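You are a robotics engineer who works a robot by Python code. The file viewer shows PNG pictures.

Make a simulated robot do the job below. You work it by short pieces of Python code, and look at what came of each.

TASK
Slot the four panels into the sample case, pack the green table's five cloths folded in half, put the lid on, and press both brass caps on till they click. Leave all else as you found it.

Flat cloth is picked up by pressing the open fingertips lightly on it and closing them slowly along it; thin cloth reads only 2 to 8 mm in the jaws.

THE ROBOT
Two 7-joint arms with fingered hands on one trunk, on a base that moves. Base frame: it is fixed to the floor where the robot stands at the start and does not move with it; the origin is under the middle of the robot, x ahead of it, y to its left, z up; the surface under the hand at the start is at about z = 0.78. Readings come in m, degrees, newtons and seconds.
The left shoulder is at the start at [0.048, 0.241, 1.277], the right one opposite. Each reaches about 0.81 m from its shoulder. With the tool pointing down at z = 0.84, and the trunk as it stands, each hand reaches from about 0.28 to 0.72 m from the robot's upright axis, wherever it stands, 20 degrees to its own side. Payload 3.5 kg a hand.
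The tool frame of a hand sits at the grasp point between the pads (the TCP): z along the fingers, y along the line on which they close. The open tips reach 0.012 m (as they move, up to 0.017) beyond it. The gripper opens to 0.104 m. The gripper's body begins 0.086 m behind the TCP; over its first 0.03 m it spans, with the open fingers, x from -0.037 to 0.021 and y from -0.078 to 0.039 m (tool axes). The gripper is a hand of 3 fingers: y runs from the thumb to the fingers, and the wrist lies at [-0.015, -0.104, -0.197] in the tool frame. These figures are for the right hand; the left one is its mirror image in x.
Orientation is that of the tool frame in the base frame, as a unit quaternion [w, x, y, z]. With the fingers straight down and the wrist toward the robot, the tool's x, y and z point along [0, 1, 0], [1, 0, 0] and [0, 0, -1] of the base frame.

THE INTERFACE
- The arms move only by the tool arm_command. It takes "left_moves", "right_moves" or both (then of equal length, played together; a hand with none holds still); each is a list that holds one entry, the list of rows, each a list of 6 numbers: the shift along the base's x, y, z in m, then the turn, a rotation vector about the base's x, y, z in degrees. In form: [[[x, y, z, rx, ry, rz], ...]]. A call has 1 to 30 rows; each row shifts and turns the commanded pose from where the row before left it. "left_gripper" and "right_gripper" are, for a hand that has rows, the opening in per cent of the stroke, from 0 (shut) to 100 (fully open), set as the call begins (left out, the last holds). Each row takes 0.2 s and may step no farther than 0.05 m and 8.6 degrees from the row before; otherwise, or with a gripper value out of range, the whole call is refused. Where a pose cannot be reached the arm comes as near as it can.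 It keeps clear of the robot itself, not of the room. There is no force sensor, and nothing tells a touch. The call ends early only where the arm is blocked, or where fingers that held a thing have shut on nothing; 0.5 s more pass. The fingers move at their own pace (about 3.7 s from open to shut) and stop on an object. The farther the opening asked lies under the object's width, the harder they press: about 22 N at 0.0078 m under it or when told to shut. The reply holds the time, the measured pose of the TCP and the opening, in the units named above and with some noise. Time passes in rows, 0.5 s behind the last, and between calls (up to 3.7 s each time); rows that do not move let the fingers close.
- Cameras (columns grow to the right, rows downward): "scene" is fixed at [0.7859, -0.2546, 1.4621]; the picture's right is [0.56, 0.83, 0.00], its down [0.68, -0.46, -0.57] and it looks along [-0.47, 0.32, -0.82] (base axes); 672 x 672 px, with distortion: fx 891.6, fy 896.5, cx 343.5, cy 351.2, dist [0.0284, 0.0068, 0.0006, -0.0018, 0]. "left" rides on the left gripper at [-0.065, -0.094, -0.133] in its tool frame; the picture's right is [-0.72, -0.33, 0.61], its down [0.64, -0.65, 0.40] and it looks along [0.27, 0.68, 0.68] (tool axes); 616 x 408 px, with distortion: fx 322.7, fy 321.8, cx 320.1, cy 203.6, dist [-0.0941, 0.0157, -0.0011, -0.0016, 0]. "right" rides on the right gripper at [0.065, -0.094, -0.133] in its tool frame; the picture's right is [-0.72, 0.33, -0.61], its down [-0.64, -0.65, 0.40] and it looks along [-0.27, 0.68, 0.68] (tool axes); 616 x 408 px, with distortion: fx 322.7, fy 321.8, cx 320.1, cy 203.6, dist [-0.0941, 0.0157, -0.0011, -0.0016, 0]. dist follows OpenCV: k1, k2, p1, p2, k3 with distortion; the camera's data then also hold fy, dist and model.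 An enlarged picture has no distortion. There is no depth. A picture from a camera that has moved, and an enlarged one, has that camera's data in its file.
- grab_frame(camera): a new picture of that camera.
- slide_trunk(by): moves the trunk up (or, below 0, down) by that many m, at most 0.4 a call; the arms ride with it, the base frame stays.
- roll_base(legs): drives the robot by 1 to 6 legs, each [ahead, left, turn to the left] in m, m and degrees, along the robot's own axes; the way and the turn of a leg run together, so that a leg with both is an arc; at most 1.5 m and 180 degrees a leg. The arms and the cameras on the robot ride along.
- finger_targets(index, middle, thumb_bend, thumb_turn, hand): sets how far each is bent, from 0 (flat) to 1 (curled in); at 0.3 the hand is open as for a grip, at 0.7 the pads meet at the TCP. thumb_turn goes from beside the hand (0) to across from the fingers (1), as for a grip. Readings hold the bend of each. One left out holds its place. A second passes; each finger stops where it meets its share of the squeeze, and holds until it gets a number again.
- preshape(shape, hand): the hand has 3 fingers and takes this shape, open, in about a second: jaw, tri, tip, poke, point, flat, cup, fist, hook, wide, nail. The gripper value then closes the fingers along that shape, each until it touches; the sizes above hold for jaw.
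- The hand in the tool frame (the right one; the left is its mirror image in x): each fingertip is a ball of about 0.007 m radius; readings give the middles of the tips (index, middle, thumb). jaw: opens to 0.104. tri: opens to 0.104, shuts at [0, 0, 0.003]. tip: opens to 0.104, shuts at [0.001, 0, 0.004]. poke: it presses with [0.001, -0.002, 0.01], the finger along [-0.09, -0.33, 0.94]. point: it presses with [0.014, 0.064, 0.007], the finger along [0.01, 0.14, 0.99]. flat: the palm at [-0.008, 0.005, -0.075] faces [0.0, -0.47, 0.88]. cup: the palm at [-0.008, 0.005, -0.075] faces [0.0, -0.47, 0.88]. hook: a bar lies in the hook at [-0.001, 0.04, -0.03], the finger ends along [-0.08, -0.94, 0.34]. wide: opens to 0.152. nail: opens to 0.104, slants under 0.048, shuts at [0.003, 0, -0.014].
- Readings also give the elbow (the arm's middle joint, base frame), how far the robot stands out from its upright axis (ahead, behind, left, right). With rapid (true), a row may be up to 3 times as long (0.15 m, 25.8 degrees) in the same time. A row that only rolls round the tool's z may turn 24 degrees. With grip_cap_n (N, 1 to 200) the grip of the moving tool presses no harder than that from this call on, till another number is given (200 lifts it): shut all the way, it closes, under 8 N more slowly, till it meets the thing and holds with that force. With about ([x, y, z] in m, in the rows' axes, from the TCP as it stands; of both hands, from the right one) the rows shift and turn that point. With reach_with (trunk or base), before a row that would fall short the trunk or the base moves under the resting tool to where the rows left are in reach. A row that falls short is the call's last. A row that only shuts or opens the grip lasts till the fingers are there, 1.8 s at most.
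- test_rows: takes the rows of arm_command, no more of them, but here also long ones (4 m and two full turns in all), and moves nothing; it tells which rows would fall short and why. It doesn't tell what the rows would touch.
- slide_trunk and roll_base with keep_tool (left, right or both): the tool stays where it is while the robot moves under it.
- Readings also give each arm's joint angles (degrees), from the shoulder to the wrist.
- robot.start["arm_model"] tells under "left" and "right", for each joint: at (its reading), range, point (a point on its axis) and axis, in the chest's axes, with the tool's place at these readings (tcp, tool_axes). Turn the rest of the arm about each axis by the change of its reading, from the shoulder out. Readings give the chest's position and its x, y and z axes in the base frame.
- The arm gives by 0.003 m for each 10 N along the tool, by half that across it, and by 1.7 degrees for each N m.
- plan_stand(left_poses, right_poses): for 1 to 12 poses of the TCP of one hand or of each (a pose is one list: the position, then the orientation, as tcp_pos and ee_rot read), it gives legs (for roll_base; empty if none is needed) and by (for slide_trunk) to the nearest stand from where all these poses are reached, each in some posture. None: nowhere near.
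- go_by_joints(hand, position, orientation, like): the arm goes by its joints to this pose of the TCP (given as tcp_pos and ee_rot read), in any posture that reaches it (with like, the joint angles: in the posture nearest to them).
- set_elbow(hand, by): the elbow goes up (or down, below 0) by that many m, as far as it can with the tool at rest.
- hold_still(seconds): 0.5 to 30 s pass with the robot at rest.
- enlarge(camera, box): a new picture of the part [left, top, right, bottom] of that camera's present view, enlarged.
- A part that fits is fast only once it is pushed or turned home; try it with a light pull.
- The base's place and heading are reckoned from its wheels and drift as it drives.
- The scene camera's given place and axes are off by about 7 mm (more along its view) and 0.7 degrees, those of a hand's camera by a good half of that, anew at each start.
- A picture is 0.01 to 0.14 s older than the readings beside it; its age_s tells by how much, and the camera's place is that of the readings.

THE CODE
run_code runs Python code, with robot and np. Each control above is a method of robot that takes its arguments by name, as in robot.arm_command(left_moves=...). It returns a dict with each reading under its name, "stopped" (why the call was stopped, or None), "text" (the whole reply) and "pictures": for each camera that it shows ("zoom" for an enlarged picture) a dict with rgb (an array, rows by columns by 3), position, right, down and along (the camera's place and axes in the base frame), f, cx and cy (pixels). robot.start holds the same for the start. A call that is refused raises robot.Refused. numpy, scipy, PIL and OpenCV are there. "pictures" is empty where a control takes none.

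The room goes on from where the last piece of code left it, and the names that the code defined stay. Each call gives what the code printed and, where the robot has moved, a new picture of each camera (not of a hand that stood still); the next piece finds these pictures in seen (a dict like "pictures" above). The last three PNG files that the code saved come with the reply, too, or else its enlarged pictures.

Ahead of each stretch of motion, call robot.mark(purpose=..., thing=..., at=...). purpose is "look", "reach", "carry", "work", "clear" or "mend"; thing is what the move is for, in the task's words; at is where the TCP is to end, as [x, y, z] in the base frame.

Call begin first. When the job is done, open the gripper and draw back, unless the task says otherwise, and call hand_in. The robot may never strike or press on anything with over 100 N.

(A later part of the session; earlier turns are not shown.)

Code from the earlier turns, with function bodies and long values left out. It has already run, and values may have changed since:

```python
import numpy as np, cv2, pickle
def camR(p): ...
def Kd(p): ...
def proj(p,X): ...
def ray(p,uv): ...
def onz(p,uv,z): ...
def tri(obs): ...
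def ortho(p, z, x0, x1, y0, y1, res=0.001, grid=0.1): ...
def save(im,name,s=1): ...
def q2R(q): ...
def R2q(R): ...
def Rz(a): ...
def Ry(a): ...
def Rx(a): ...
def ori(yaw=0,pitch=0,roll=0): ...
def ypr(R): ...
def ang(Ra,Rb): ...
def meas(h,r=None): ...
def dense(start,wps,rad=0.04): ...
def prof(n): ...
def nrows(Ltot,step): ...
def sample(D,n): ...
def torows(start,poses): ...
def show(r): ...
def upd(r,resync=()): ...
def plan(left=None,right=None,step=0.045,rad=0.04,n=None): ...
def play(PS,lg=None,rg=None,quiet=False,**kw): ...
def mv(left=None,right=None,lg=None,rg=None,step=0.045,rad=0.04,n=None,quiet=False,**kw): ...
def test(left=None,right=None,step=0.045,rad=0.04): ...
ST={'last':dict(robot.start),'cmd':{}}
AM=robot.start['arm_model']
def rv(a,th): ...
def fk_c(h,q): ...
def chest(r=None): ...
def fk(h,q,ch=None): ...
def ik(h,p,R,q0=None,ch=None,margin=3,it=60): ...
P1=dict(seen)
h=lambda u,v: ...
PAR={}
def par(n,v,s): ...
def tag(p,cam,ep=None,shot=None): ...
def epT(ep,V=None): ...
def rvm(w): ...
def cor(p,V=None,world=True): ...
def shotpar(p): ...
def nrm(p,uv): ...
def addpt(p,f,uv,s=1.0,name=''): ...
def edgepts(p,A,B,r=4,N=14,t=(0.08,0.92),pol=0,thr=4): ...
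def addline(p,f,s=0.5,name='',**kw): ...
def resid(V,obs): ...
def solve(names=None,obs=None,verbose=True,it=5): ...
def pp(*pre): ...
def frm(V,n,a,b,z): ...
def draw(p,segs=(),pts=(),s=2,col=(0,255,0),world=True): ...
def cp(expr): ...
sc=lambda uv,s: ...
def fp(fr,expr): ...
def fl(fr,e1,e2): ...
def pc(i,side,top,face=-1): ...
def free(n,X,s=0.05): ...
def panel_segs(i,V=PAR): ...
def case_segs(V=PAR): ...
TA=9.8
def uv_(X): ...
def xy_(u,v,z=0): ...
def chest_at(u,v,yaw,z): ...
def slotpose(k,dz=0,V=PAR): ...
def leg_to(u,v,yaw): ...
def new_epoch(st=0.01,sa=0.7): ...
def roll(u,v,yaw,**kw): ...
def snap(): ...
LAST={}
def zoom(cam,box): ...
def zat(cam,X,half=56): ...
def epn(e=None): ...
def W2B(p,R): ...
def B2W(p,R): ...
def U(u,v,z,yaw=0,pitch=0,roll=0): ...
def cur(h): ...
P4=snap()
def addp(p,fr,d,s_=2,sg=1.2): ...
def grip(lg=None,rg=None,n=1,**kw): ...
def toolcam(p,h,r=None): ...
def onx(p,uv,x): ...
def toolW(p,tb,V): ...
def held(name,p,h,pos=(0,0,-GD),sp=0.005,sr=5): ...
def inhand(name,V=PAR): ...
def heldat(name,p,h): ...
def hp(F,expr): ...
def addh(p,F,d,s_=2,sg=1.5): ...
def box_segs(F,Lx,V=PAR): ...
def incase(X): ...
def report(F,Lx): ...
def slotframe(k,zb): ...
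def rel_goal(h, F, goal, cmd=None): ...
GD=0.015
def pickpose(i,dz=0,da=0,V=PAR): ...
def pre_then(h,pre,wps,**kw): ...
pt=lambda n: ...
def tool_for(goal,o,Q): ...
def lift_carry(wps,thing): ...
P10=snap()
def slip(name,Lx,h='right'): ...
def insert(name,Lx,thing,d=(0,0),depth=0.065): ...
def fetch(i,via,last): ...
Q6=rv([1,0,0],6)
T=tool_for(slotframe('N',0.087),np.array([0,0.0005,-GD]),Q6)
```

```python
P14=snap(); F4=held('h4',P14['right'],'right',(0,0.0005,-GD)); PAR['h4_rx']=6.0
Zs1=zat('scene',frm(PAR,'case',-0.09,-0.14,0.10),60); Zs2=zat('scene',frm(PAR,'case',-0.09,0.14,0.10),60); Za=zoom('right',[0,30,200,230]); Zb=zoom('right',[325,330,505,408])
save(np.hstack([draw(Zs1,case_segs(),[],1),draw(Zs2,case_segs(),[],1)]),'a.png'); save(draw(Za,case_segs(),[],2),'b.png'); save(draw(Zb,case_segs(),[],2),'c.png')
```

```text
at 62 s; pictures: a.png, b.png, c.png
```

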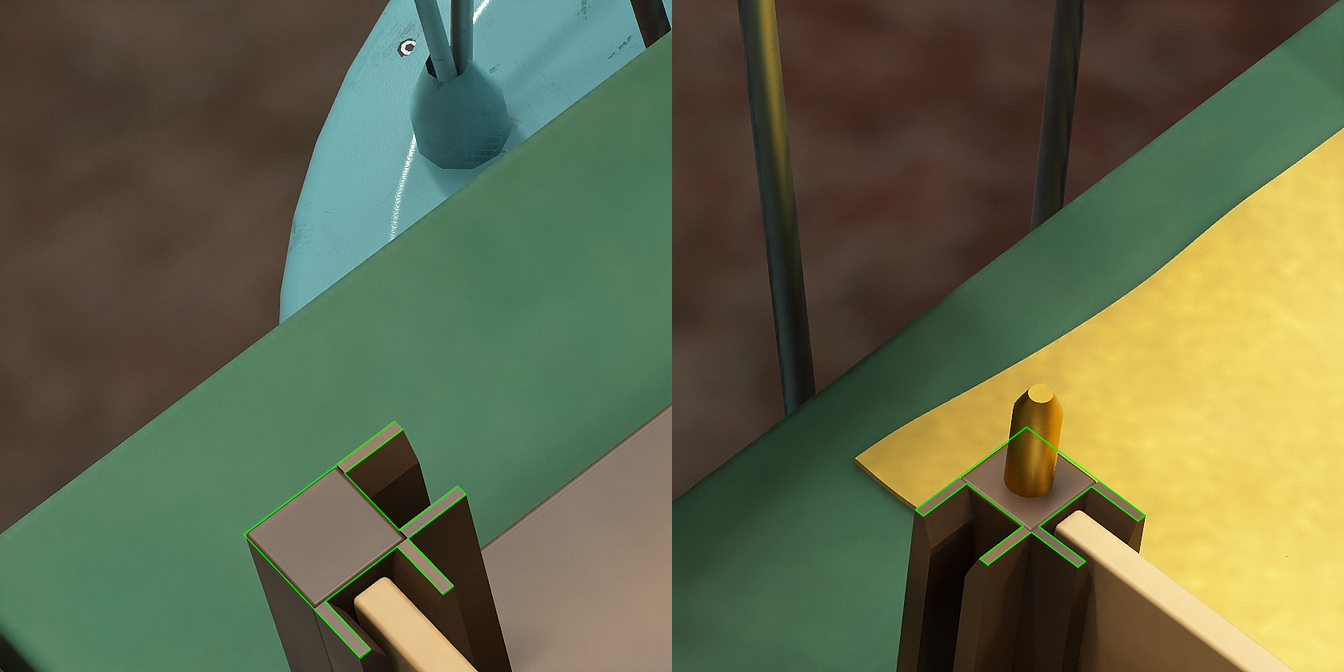

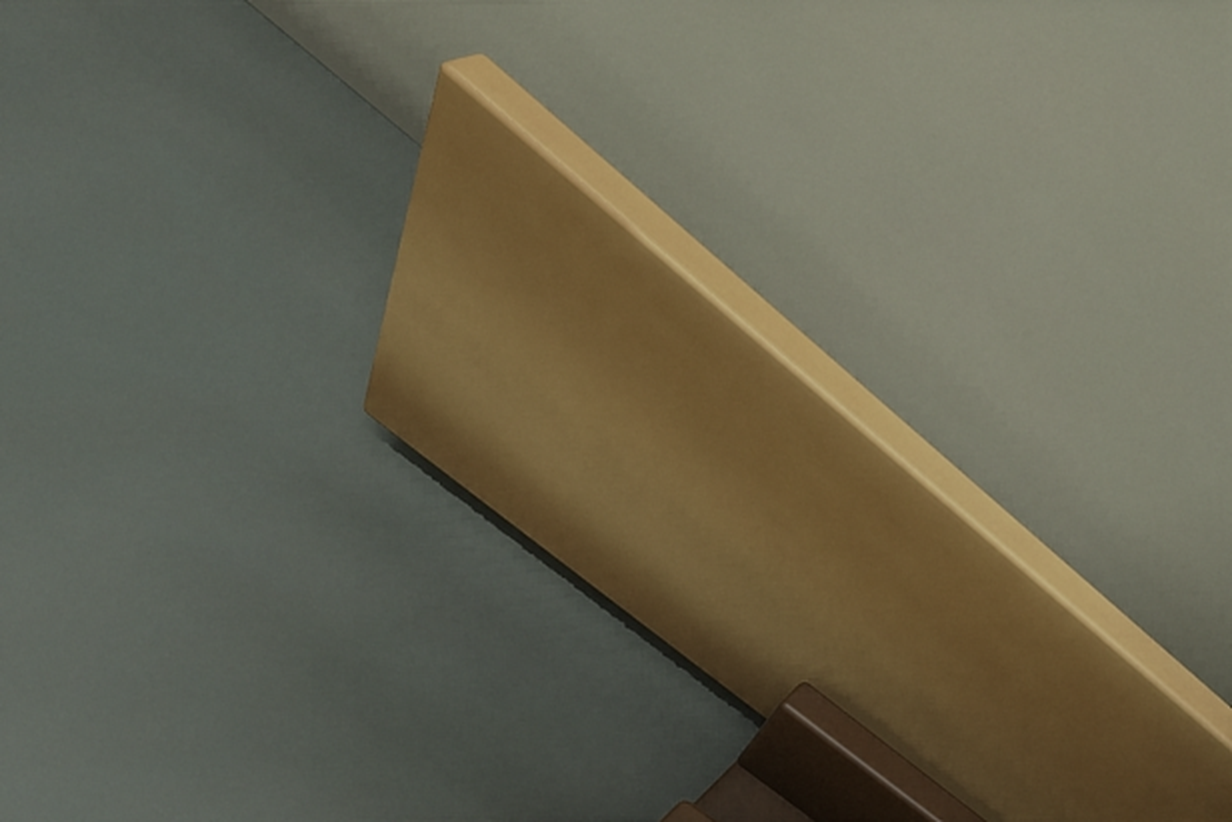

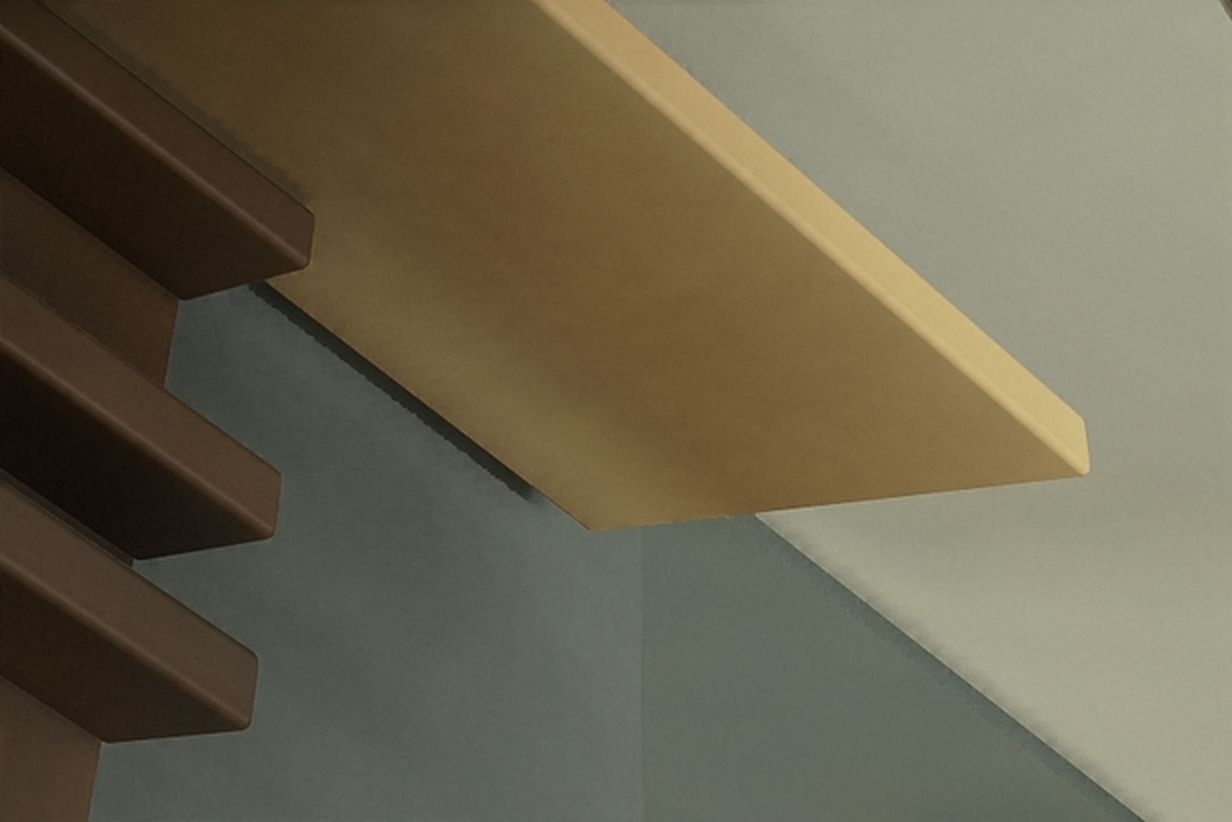

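```python
r=lift_carry([U(0.585,-0.10,1.20,0,10),U(0.54,-0.10,1.02,0,7),U(0.44,-0.10,0.945,0,6),T],'the second long panel')
if r:
    P14={'right':tag(r['pictures']['right'],'right')}; LAST['right']=P14['right']; F4=held('h4',P14['right'],'right',(0,0.0005,-GD)); PAR['h4_rx']=6.0
    Zs1=zat('scene',frm(PAR,'case',-0.09,-0.14,0.10),60); Zs2=zat('scene',frm(PAR,'case',-0.09,0.14,0.10),60); Za=zoom('right',[0,30,200,230]); Zb=zoom('right',[325,330,505,408])
    save(np.hstack([draw(Zs1,case_segs(),[],1),draw(Zs2,case_segs(),[],1)]),'a.png'); save(draw(Za,case_segs(),[],2),'b.png'); save(draw(Zb,case_segs(),[],2),'c.png')
```

```text
17 rows: every row is in reach
right fingertips at the last pose, as now bent (base frame): [[0.407, -0.022, 0.923], [0.411, -0.039, 0.923], [0.393, -0.03, 0.923]]
t 66.1 stopped: None base [0.1243, 0.1187, 18.9] chest [0.1283, 0.1224, 1.4285]
  left [0.3861 0.3426 1.0007] ypr [9.4 0.1 0.1] w 0.1038 err mm [-0.  -0.4  0.7] deg 0.2 J [-11.1, 13.9, -27.8, 126.6, -7.5, -74.8, 22.4] elb [0.015, 0.4, 1.133]
  right [ 0.4006 -0.0295  0.9266] ypr [ 9.5  5.9 -0.1] w 0.0 err mm [-1.1 -2.   0.8] deg 0.1 J [-37.3, 32.4, -26.8, 124.2, -34.9, -52.2, 67.5] elb [0.14, -0.287, 1.207]
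Traceback (most recent call last):
  File "code51", line 3, in <module>
    P14={'right':tag(r['pictures']['right'],'right')}; LAST['right']=P14['right']; F4=held('h4',P14['right'],'right',(0,0.0005,-GD)); PAR['h4_rx']=6.0
                     ~~~~~~~~~~~~~^^^^^^^^^
KeyError: 'right'
at 66 s; pictures: scene, right
```

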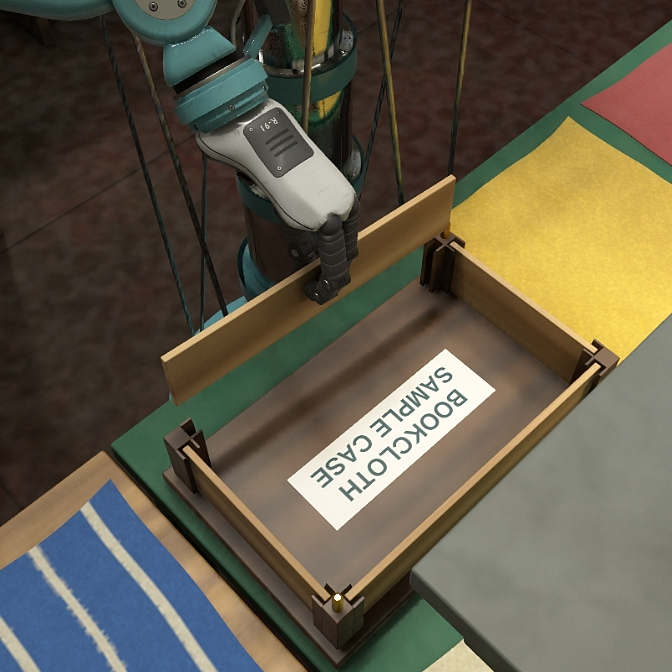

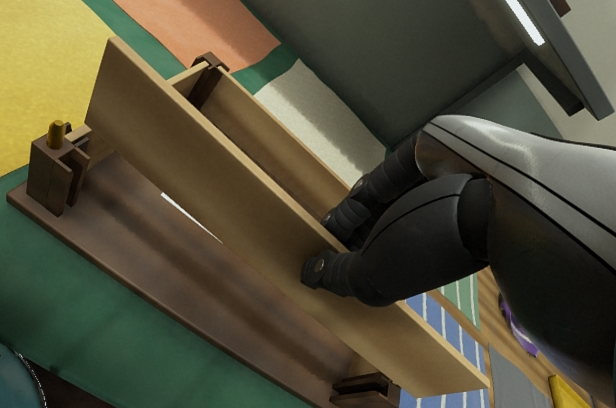

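```python
P14=snap(); F4=held('h4',P14['right'],'right',(0,0.0005,-GD)); PAR['h4_rx']=6.0
Zs1=zat('scene',frm(PAR,'case',-0.09,-0.14,0.10),60); Zs2=zat('scene',frm(PAR,'case',-0.09,0.14,0.10),60); Za=zoom('right',[0,30,200,230]); Zb=zoom('right',[325,330,505,408])
save(np.hstack([draw(Zs1,case_segs(),[],1),draw(Zs2,case_segs(),[],1)]),'a.png'); save(draw(Za,case_segs(),[],2),'b.png'); save(draw(Zb,case_segs(),[],2),'c.png')
```

```text
at 66 s; pictures: a.png, b.png, c.png
```

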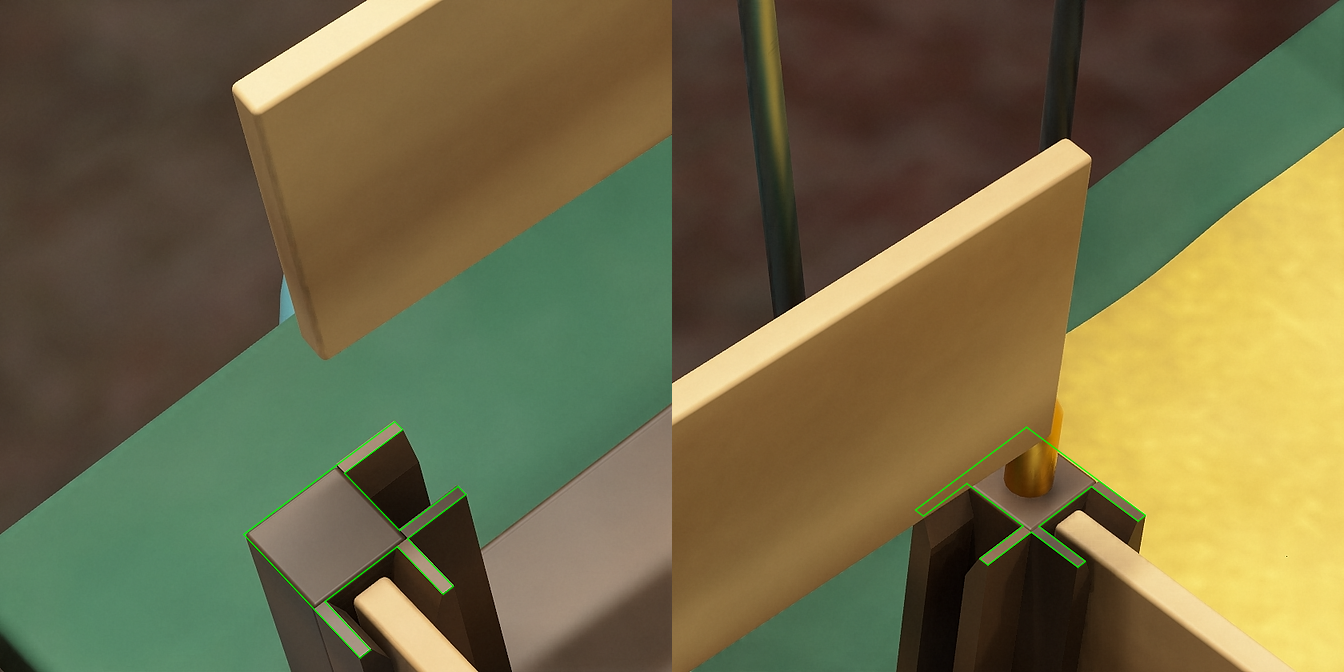

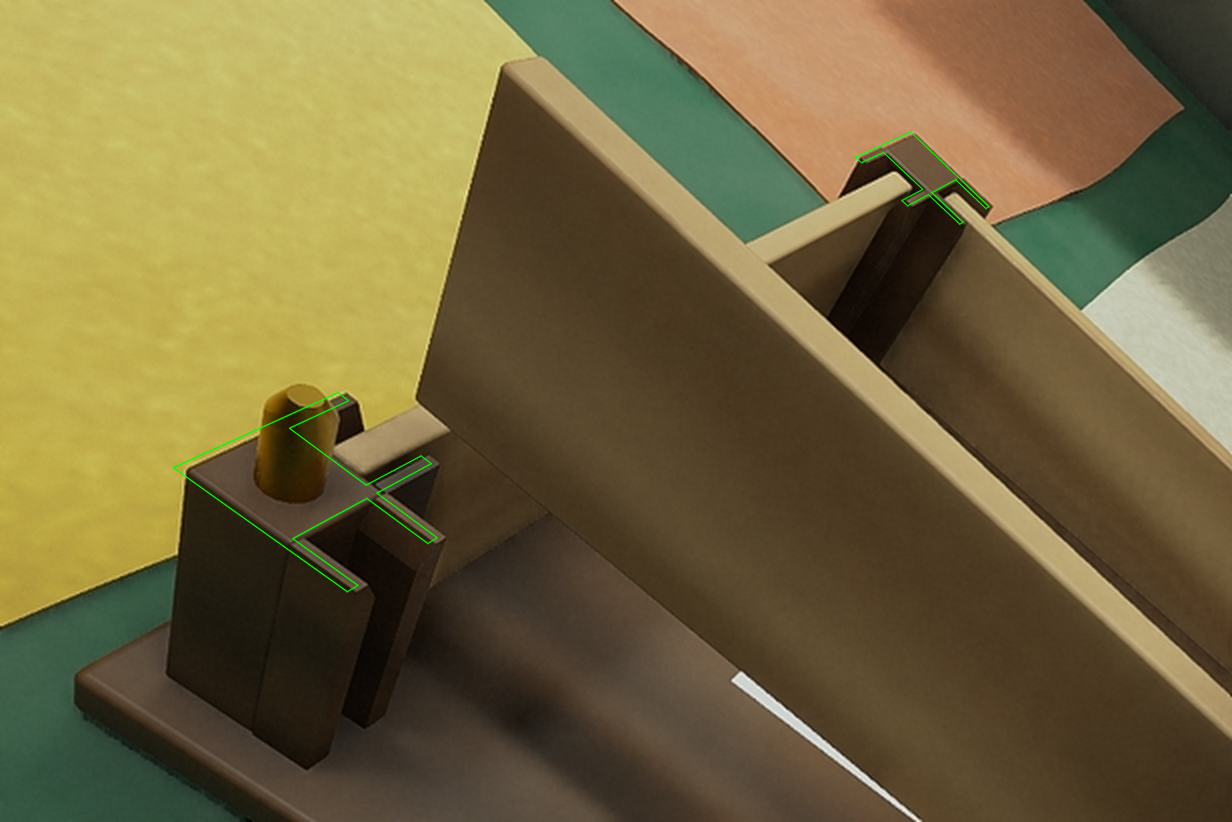

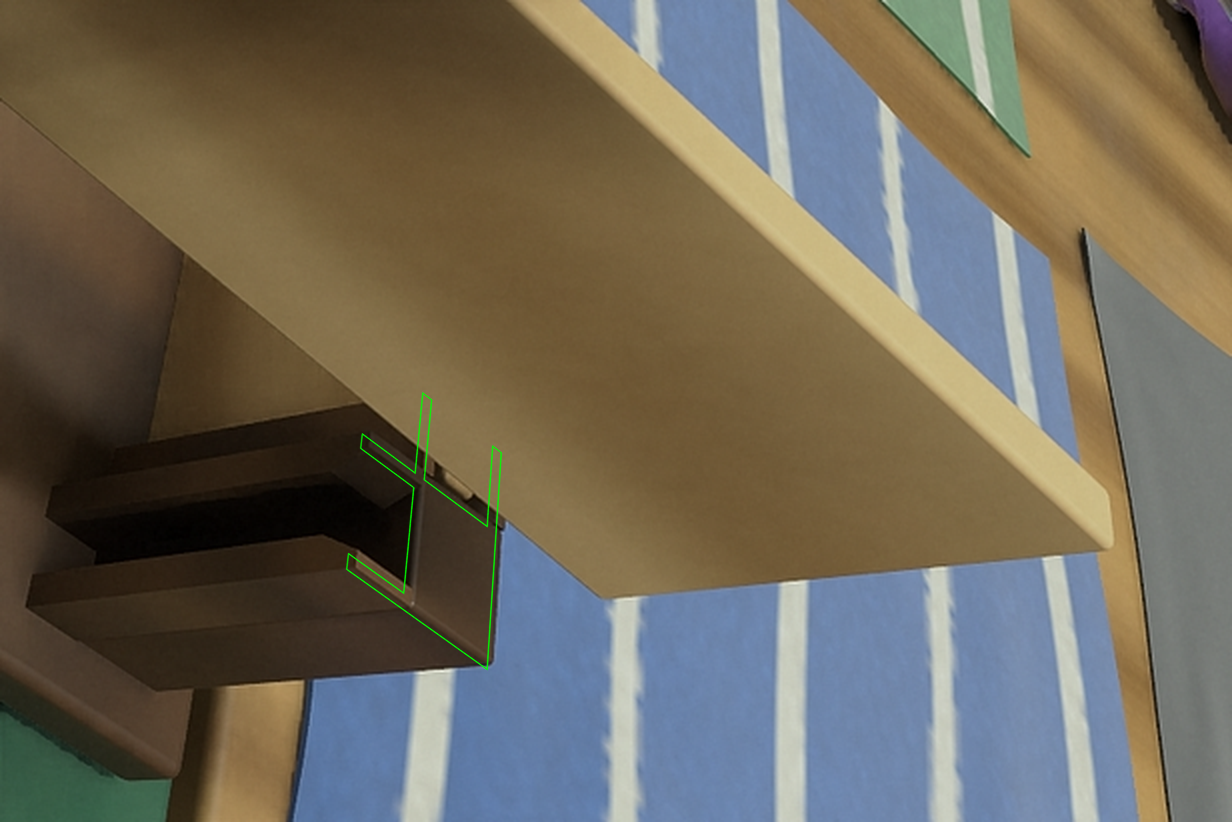

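```python
addp(Za,'case',{'-A-c,B-c-rl,H':(355,594),'-A-c+t,B-c-rl,H':(367,587),'-A+c,B-c-rl,H':(446,539),'-A+c+rl,B-c,H':(439,462),'-A-c,B-c-rl,0':(308,770),'-A-c+T,B-c-rl,0':(329,755),'-A+c-T,B-c-rl,0':(366,729),'-A,B,H+pin':(305,396),'A+c,B-c-rl,H':(992,205),'A-c-rl,B+c,H':(859,157)},sg=1.3)
addp(Zb,'case',{'-A-c,-B+c+rl,H':(356,566),'-A-c+t,-B+c+rl,H':(358,552),'-A-c,-B+c+rl,0':(25,606),'-A-c+T,-B+c+rl,0':(33,575),'-A+c-T,-B+c+rl,0':(46,518),'-A+c,-B+c+rl,0':(53,487),'-A-c,-B-c,H':(493,665)},sg=1.5)
addh(Zs1,F4,{'-Ll,-th,0':(230,86),'-Ll,th,0':(255,116),'-Ll,-th,Hp':(303,337),'-Ll,th,Hp':(326,362)},1)
addh(Zs2,F4,{'Ll,-th,0':(1065-672,136),'Ll,th,0':(1093-672,157),'Ll,th,Hp':(1052-672,437)},1)
addh(Za,F4,{'Ll,-th,0':(502,63),'Ll,th,0':(541,55),'Ll,-th,Hp':(415,399)})
addh(Zb,F4,{'-Ll,-th,0':(1114,550),'-Ll,th,0':(1109,489),'-Ll,-th,Hp':(605,599)})
solve(); pp('case','h4','e1','Ll'); pp('scene','right'); report(F4,PAR['Ll'])
T=rel_goal('right',F4,slotframe('N',0.063)); print(T[0],ypr(T[1]))
robot.mark(purpose='carry',thing='the second long panel',at=T[0].tolist())
r=mv(right=[(T[0]+[0,0,0.016],T[1]),T],step=0.011,rad=0.006)
```

```text
rms 0.47 n 256
case_x=0.4913(0.0006), case_y=-0.0104(0.0006), case_z=0.7958(0.0014), case_a=9.6517(0.1001), Ll=0.1403(0.0002), e1_x=0.0019(0.0006), e1_y=0.0025(0.0006), e1_z=0.0001(0.0003), e1_a=0.0371(0.0784), h4_px=0.0013(0.0004), h4_rx=5.4435(0.1693), h4_py=0.0023(0.0004), h4_ry=-0.6605(0.0717), h4_pz=-0.0157(0.0013), h4_rz=3.0844(0.1009)
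scene_tx=-0.0042(0.0009), scene_rx=0.0183(0.0236), scene_ty=-0.0049(0.0010), scene_ry=0.1146(0.0634), scene_tz=0.0098(0.0012), scene_rz=0.3078(0.0837), right_tx=-0.0034(0.0009), right_rx=0.0588(0.0715), right_ty=0.0031(0.0007), right_ry=0.2065(0.0768), right_tz=-0.0012(0.0008), right_rz=0.1651(0.0581)
top [array([-82. , 140.3, 145.1]), array([ -97.8, -139.9,  147.6])]
bot [array([-81.6, 139.7,  86.7]), array([ -97.4, -140.5,   89.2])]
[ 0.4015 -0.0275  0.9009] [12.7542  5.5711  0.5293]
t 67.4 stopped: None base [0.1243, 0.1187, 18.9] chest [0.1282, 0.1224, 1.4285]
  left [0.386  0.3426 1.0007] ypr [9.4 0.1 0.1] w 0.1038 err mm [-0.1 -0.4  0.7] deg 0.2 J [-11.1, 13.9, -27.8, 126.6, -7.5, -74.8, 22.4] elb [0.015, 0.4, 1.133]
  right [ 0.4007 -0.0292  0.9016] ypr [12.9  5.6  0.3] w 0.0 err mm [-0.8 -1.7  0.7] deg 0.2 J [-35.6, 33.0, -27.4, 118.5, -34.3, -46.2, 67.9] elb [0.147, -0.287, 1.204]
at 67 s; pictures: scene, right
```

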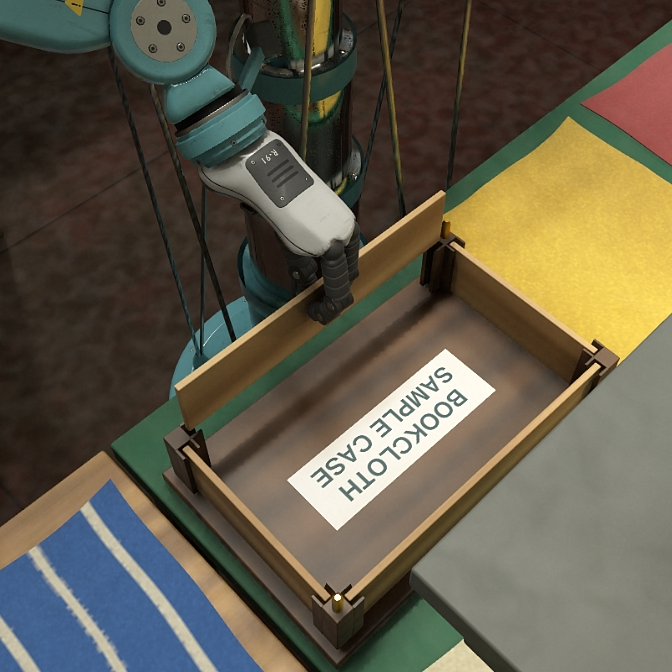

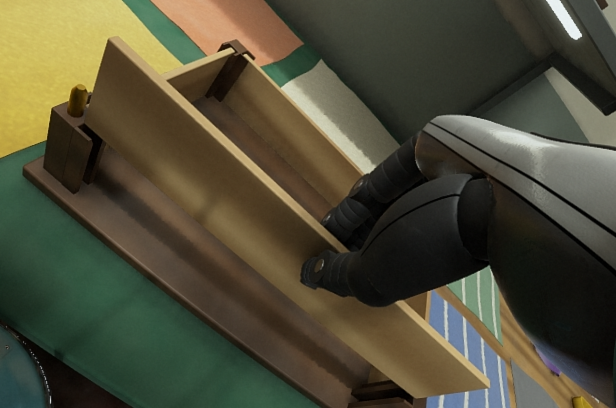

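```python
P15=snap(); F=heldat('h4',P15['right'],'right'); report(F,PAR['Ll']); print(slip('h4',PAR['Ll']))
Za=zat('right',frm(PAR,'case',-0.09,0.14,0.062),55); Zb=zat('right',frm(PAR,'case',-0.09,-0.14,0.062),55); Zs1=zat('scene',frm(PAR,'case',-0.09,-0.14,0.08),56); Zs2=zat('scene',frm(PAR,'case',-0.09,0.14,0.08),56)
sg=case_segs()+box_segs(F,PAR['Ll'])
save(np.hstack([draw(Zs1,sg,[],1),draw(Zs2,sg,[],1)]),'a.png'); save(draw(Za,sg,[],1.5),'b.png'); save(draw(Zb,sg,[],1.5),'c.png')
```

```text
top [array([-90. , 140.3, 121.3]), array([ -88.9, -140.3,  122.1])]
bot [array([-89.9, 140.2,  62.9]), array([ -88.8, -140.5,   63.7])]
[0.4, 0.4]
at 67 s; pictures: a.png, b.png, c.png
```

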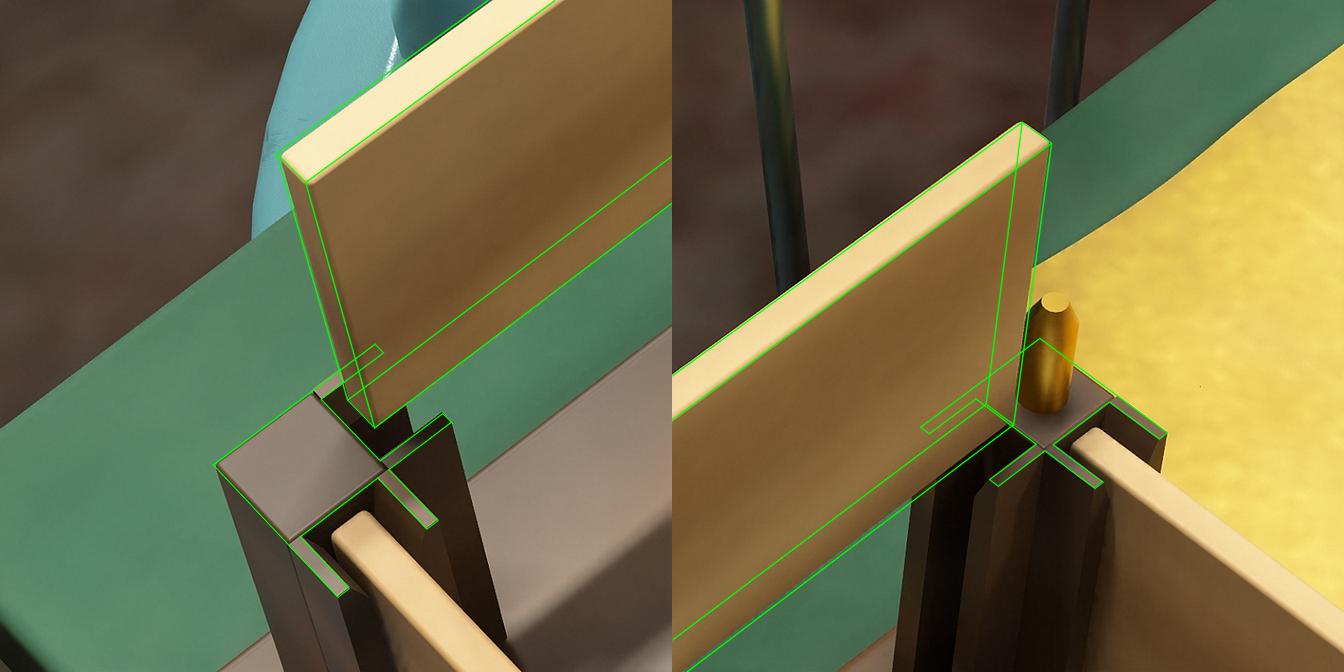

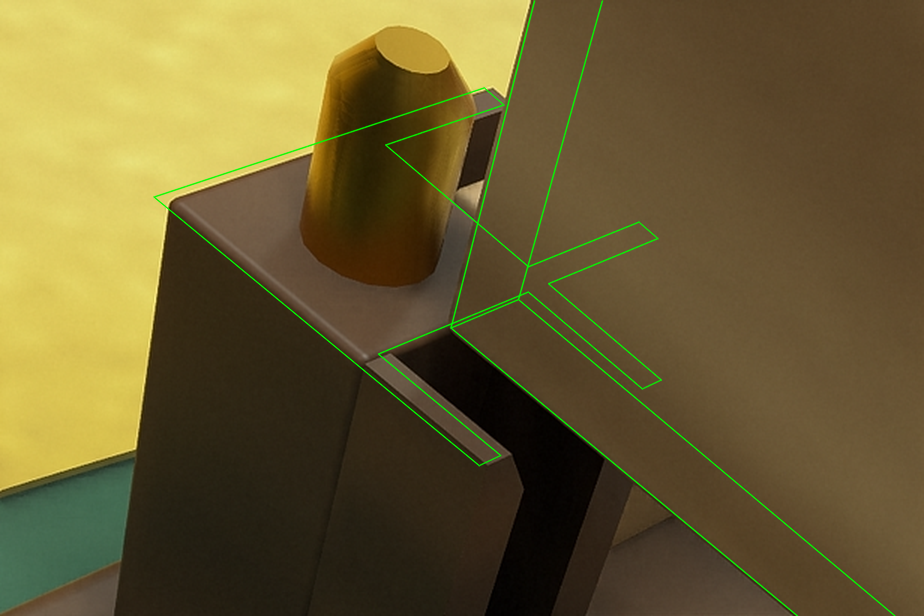

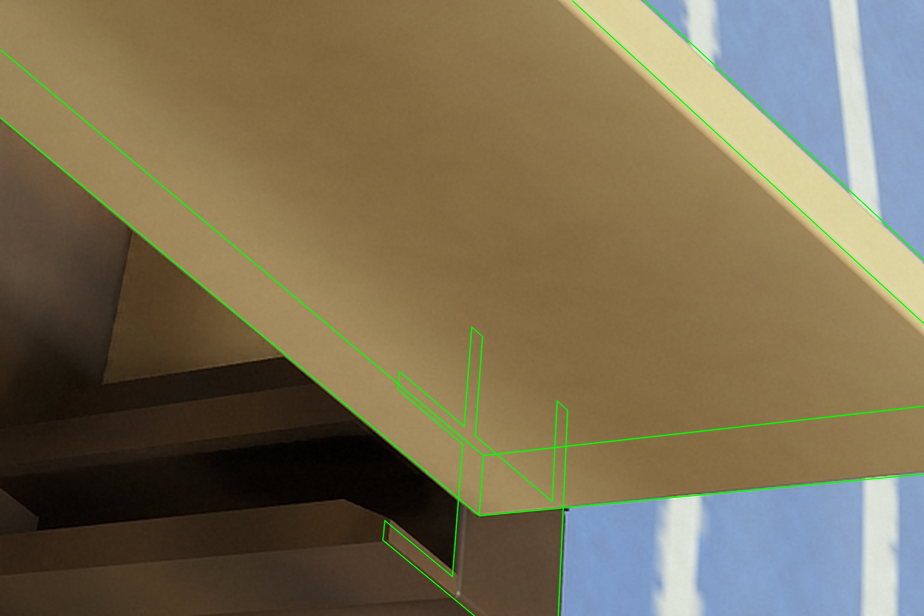

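```python
insert('h4',PAR['Ll'],'the second long panel',(-0.0003,-0.0001),0.065)
def orthoT(p,z,u0=0.28,u1=0.95,v0=-0.3,v1=0.7,res=0.001,grid=0.05):
    q=cor(p); q['position']=uv_(q['position'])
    for k in ('right','down','along'): q[k]=uv_(q[k])
    return ortho(q,z,u0,u1,v0,v1,res,grid)
save(orthoT(P4['left'],0.7845,grid=0.1),'a.png'); save(orthoT(P1['left'],0.7845,grid=0.1),'b.png'); save(orthoT(P10['right'],0.7845,grid=0.1),'c.png')
```

```text
ez 0.0004259243109870914 slip [0.31, 0.62]
t 70.0 stopped: None base [0.1243, 0.1186, 18.9] chest [0.1278, 0.1224, 1.429]
  left [0.3858 0.3426 1.0009] ypr [9.4 0.1 0.1] w 0.1038 err mm [-0.3 -0.4  0.9] deg 0.2 J [-11.2, 13.9, -27.8, 126.5, -7.5, -74.7, 22.4] elb [0.014, 0.4, 1.134]
  right [ 0.4005 -0.0287  0.8383] ypr [12.9  5.6  0.3] w 0.0 err mm [-0.7 -1.1  2.4] deg 0.2 J [-31.4, 26.9, -28.0, 102.1, -42.2, -36.4, 74.5] elb [0.146, -0.257, 1.183]
slip [1.32, 0.28]
at 70 s; pictures: scene, right, a.png, b.png, c.png
```

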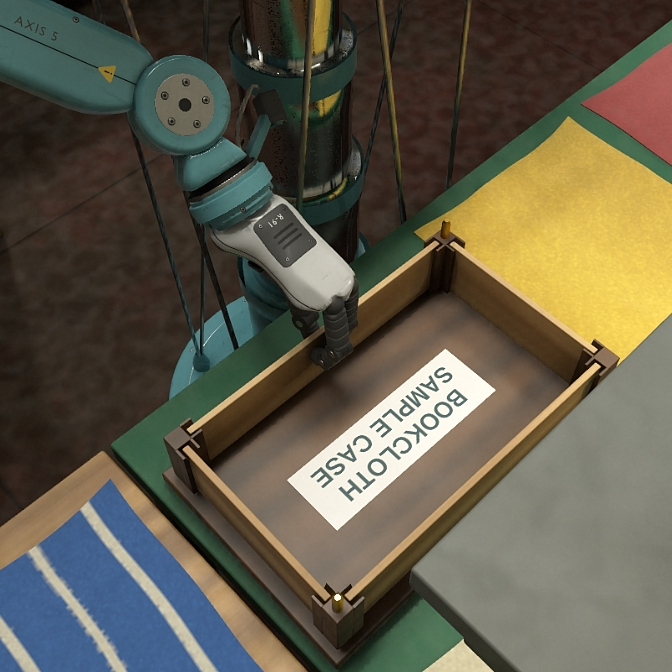

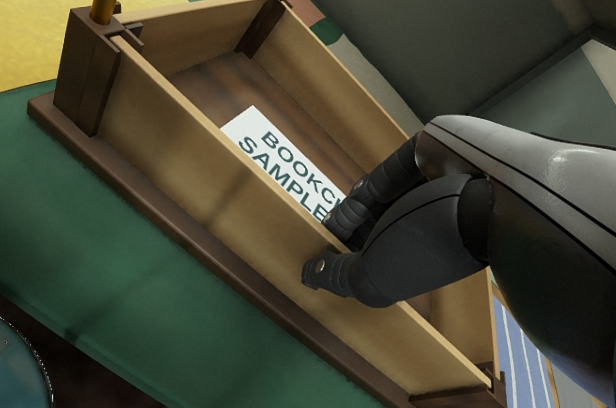

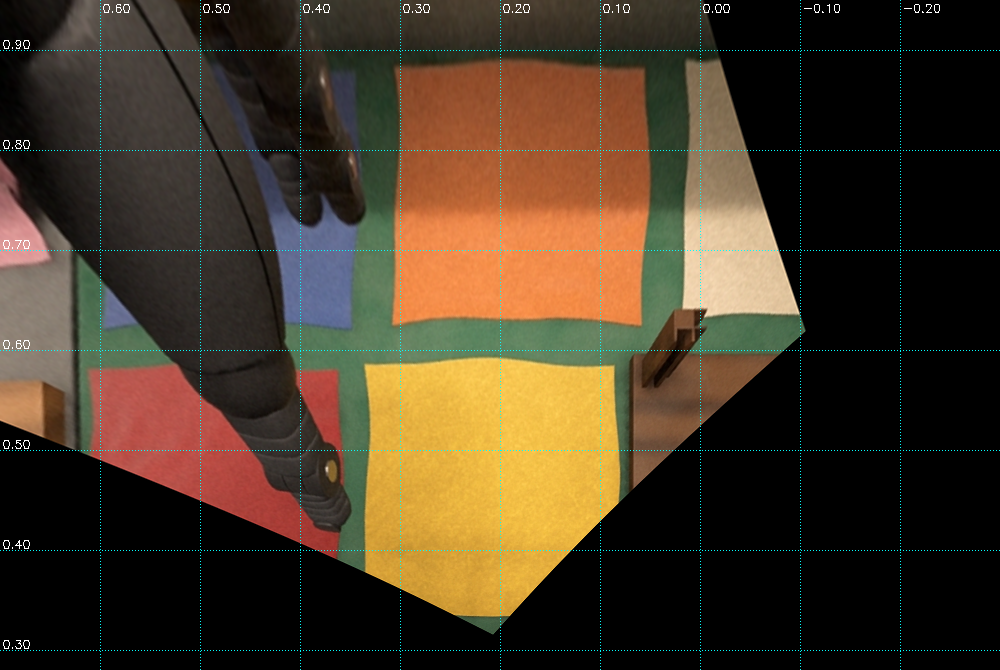

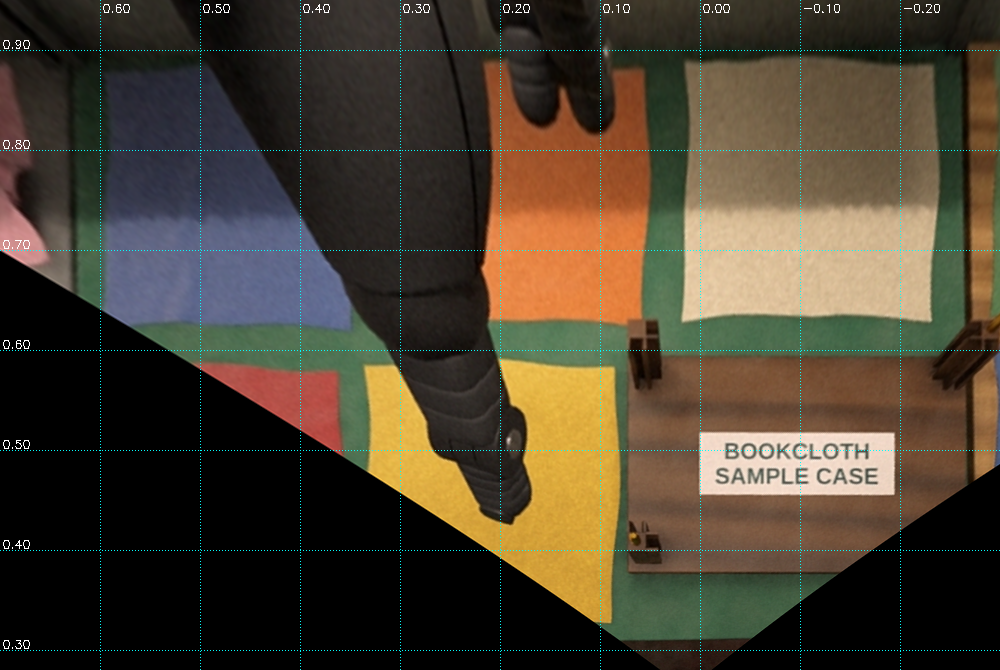

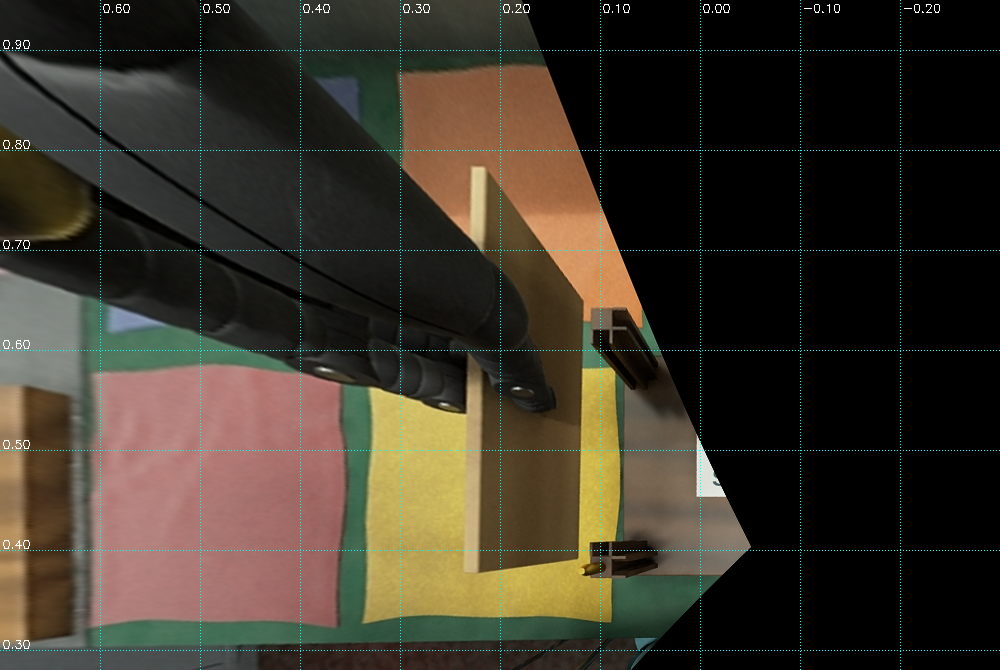

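```python
def chest_at(u,v,yaw,z):
    dx=np.interp(z,[1.1,1.278,1.428,1.66],[0.06,0.025,0.003,0.0]); pt=np.interp(z,[1.1,1.278,1.428,1.66],[10,4.4,1.0,0])
    Rb=Rz(TA+yaw); return xy_(u,v,z)+Rb@np.array([dx,0,0]), Rb@Ry(pt)
CU,CV,CZ=uv_(frm(PAR,'case',0,0,0)); print(CU,CV,CZ)
ZT=0.7835; D2=0.095
CL={'yellow':(0.459,0.21),'red':(0.454,0.485),'orange':(0.757,0.18),'blue':(0.751,0.472),'cream':(0.761,-0.11)}
def chk(stand,pts):
    ch=chest_at(*stand); out=[]
    for u,v,z,pt in pts:
        s=''
        for h,sg in (('left',1),('right',-1)):
            rg=np.array(AM[h]['range']); q,e,a_,P=ik(h,xy_(u,v+sg*D2,z),ori(TA,pt),q0=[20,25,-25,100,0,-70,30],ch=ch)
            s+='%.0f/%.0f/%.0f '%(e*1000,q[3],np.minimum(q-rg[:,0],rg[:,1]-q).min())
        out.append(s)
    print(stand,out)
pts=[(0.459,0.21,0.795,0),(0.459,0.21,1.01,10),(0.44,CV,1.01,10),(0.415,CV,0.93,0),(0.545,CV,0.82,10),(0.42,CV,0.83,-10)]
for st in [(0.05,0.05,0,1.28),(0.08,0.05,0,1.28),(0.05,0.05,0,1.25),(0.08,0.05,0,1.33)]: chk(st,pts)
for st in [(0.145,0.18,0,1.28),(0.145,0.18,0,1.25),(0.145,0.1,0,1.25)]: chk(st,[(0.757,0.18,0.795,0),(0.58,0.18,1.01,20)])
for st in [(0.14,-0.04,0,1.25),(0.13,-0.06,0,1.22)]: chk(st,[(0.761,-0.11,0.795,0),(0.58,CV,0.93,20),(0.42,CV,0.83,-10)])
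```

```text
0.48240835978031016 -0.09387666131923204 0.7957720636609045
(0.05, 0.05, 0, 1.28) ['0/108/36 0/79/18 ', '2/141/3 0/110/10 ', '0/116/10 29/141/3 ', '0/110/13 0/138/6 ', '0/72/18 0/99/45 ', '0/92/19 0/118/26 ']
(0.08, 0.05, 0, 1.28) ['0/113/31 0/85/18 ', '42/141/3 0/114/8 ', '0/120/8 71/141/3 ', '0/114/12 12/141/3 ', '0/79/19 0/105/39 ', '0/97/19 0/123/21 ']
(0.05, 0.05, 0, 1.25) ['0/115/29 0/86/18 ', '23/141/3 0/113/7 ', '0/118/6 52/141/3 ', '0/114/10 8/141/3 ', '0/79/19 0/105/39 ', '0/98/18 0/124/20 ']
(0.08, 0.05, 0, 1.33) ['0/101/43 0/72/17 ', '0/140/4 0/109/14 ', '0/115/14 21/141/3 ', '0/107/18 0/134/10 ', '0/65/17 0/93/48 ', '0/87/20 0/113/31 ']
(0.145, 0.18, 0, 1.28) ['0/44/22 0/44/22 ', '0/133/11 0/133/11 ']
(0.145, 0.18, 0, 1.25) ['0/56/25 0/56/25 ', '0/136/8 0/136/8 ']
(0.145, 0.1, 0, 1.25) ['0/62/33 0/40/16 ', '10/141/3 0/126/18 ']
(0.14, -0.04, 0, 1.25) ['0/37/16 0/58/31 ', '0/121/23 0/132/12 ', '0/125/19 0/136/8 ']
(0.13, -0.06, 0, 1.22) ['0/49/20 0/62/30 ', '0/126/18 0/133/11 ', '0/131/13 0/139/5 ']
at 70 s; pictures: none, as the robot has not moved
```

```python
def stand_now():
    x,y,hd=ST['last']['robot x, y, heading']; p,R=B2W([x,y,0],Rz(hd)); return uv_(p)[0],uv_(p)[1],np.degrees(np.arctan2(R[1,0],R[0,0]))-TA
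def ride(stand,u,v,z,yaw=0,pitch=0):
    # pose to take now so that it is (u,v,z) once the base stands at `stand`
    u0,v0,a0=stand_now(); d=Rz(a0-stand[2])@np.array([u-stand[0],v-stand[1],0]); return U(u0+d[0],v0+d[1],z,yaw+a0-stand[2],pitch)
def trunk(by,**kw):
    r=robot.slide_trunk(by=by,**kw); upd(r,resync=('left','right')); show(r); return r
S1=(0.055,0.05,0)
p,R=ST['cmd']['right']; cu,cv=CL['yellow']
LL=[ride(S1,cu,cv+D2,0.965)]; RR=[(p+[0,0,0.07],R),ride(S1,cu,cv-D2,0.965)]
r=test(LL,RR,rad=0.05)
if 'every row' in r['text']:
    robot.mark(purpose='clear',thing='the second long panel',at=(p+[0,0,0.07]).tolist()); grip(rg=38,quiet=True)
    robot.mark(purpose='reach',thing='the yellow cloth',at=U(cu,cv-D2,0.865)[0].tolist())
    mv(LL,RR,lg=38,rg=38,rad=0.05)
    roll(*S1); trunk(-0.10); print(cur('left'),cur('right'))
```

```text
11 rows: every row is in reach
left fingertips at the last pose, as now bent (base frame): [[0.48, 0.503, 0.963], [0.476, 0.519, 0.962], [0.368, 0.471, 0.964]]
right fingertips at the last pose, as now bent (base frame): [[0.49, 0.316, 0.961], [0.495, 0.3, 0.961], [0.477, 0.306, 0.962]]
t 74.3 stopped: None base [0.1243, 0.1187, 18.9] chest [0.1282, 0.1223, 1.4287]
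  left [0.4238 0.4897 0.9662] ypr [19.  -0.1  0.1] w 0.0397 err mm [-0.1 -1.   1.3] deg 0.1 J [-3.2, 22.1, -13.0, 109.5, 8.1, -64.4, 20.9] elb [0.041, 0.461, 1.145]
  right [0.4847 0.3092 0.9653] ypr [19.   0.1 -0.1] w 0.04 err mm [-0.8 -1.8  0.4] deg 0.1 J [22.1, -5.2, -58.1, 81.5, -16.7, -77.9, 60.3] elb [0.323, -0.01, 1.156]
leg [-0.094 -0.04  -9.137]
t 75.8 stopped: None base [0.0419, 0.0577, 9.7] chest [0.0463, 0.058, 1.4287]
  left [0.397  0.3742 0.9665] ypr [9.7 0.  0.2] w 0.0397 err mm [0. 0. 0.] deg 0.0 J [-3.2, 22.1, -13.0, 109.4, 8.1, -64.4, 20.8] elb [0.015, 0.406, 1.145]
  right [0.428  0.186  0.9657] ypr [ 9.8  0.2 -0. ] w 0.04 err mm [0. 0. 0.] deg 0.0 J [22.0, -5.2, -58.0, 81.6, -16.7, -77.8, 60.3] elb [0.219, -0.104, 1.155]
[]
base uv [0.0511 0.0497 0.    ] -0.10000000000000142 [0.47, 0.24, 0.41, 0.3]
t 77.5 stopped: None base [0.0415, 0.0575, 9.7] chest [0.0586, 0.0604, 1.3286]
  left [0.3968 0.3742 0.8671] ypr [9.7 0.  0.2] w 0.0397 err mm [0. 0. 0.] deg 0.0 J [-4.3, 19.8, -10.2, 112.0, 7.2, -65.1, 18.0] elb [0.014, 0.396, 1.041]
  right [0.4286 0.1857 0.8663] ypr [ 9.7  0.2 -0. ] w 0.04 err mm [0. 0. 0.] deg 0.0 J [29.5, -0.9, -67.8, 84.3, -10.2, -81.3, 69.0] elb [0.257, -0.118, 1.063]
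(array([0.4568, 0.3033, 0.8672]), array([-0.1077,  0.0136,  0.1615])) (array([0.4562, 0.1121, 0.8664]), array([-0.1077,  0.1615, -0.0136]))
at 78 s; pictures: scene, right, left
```

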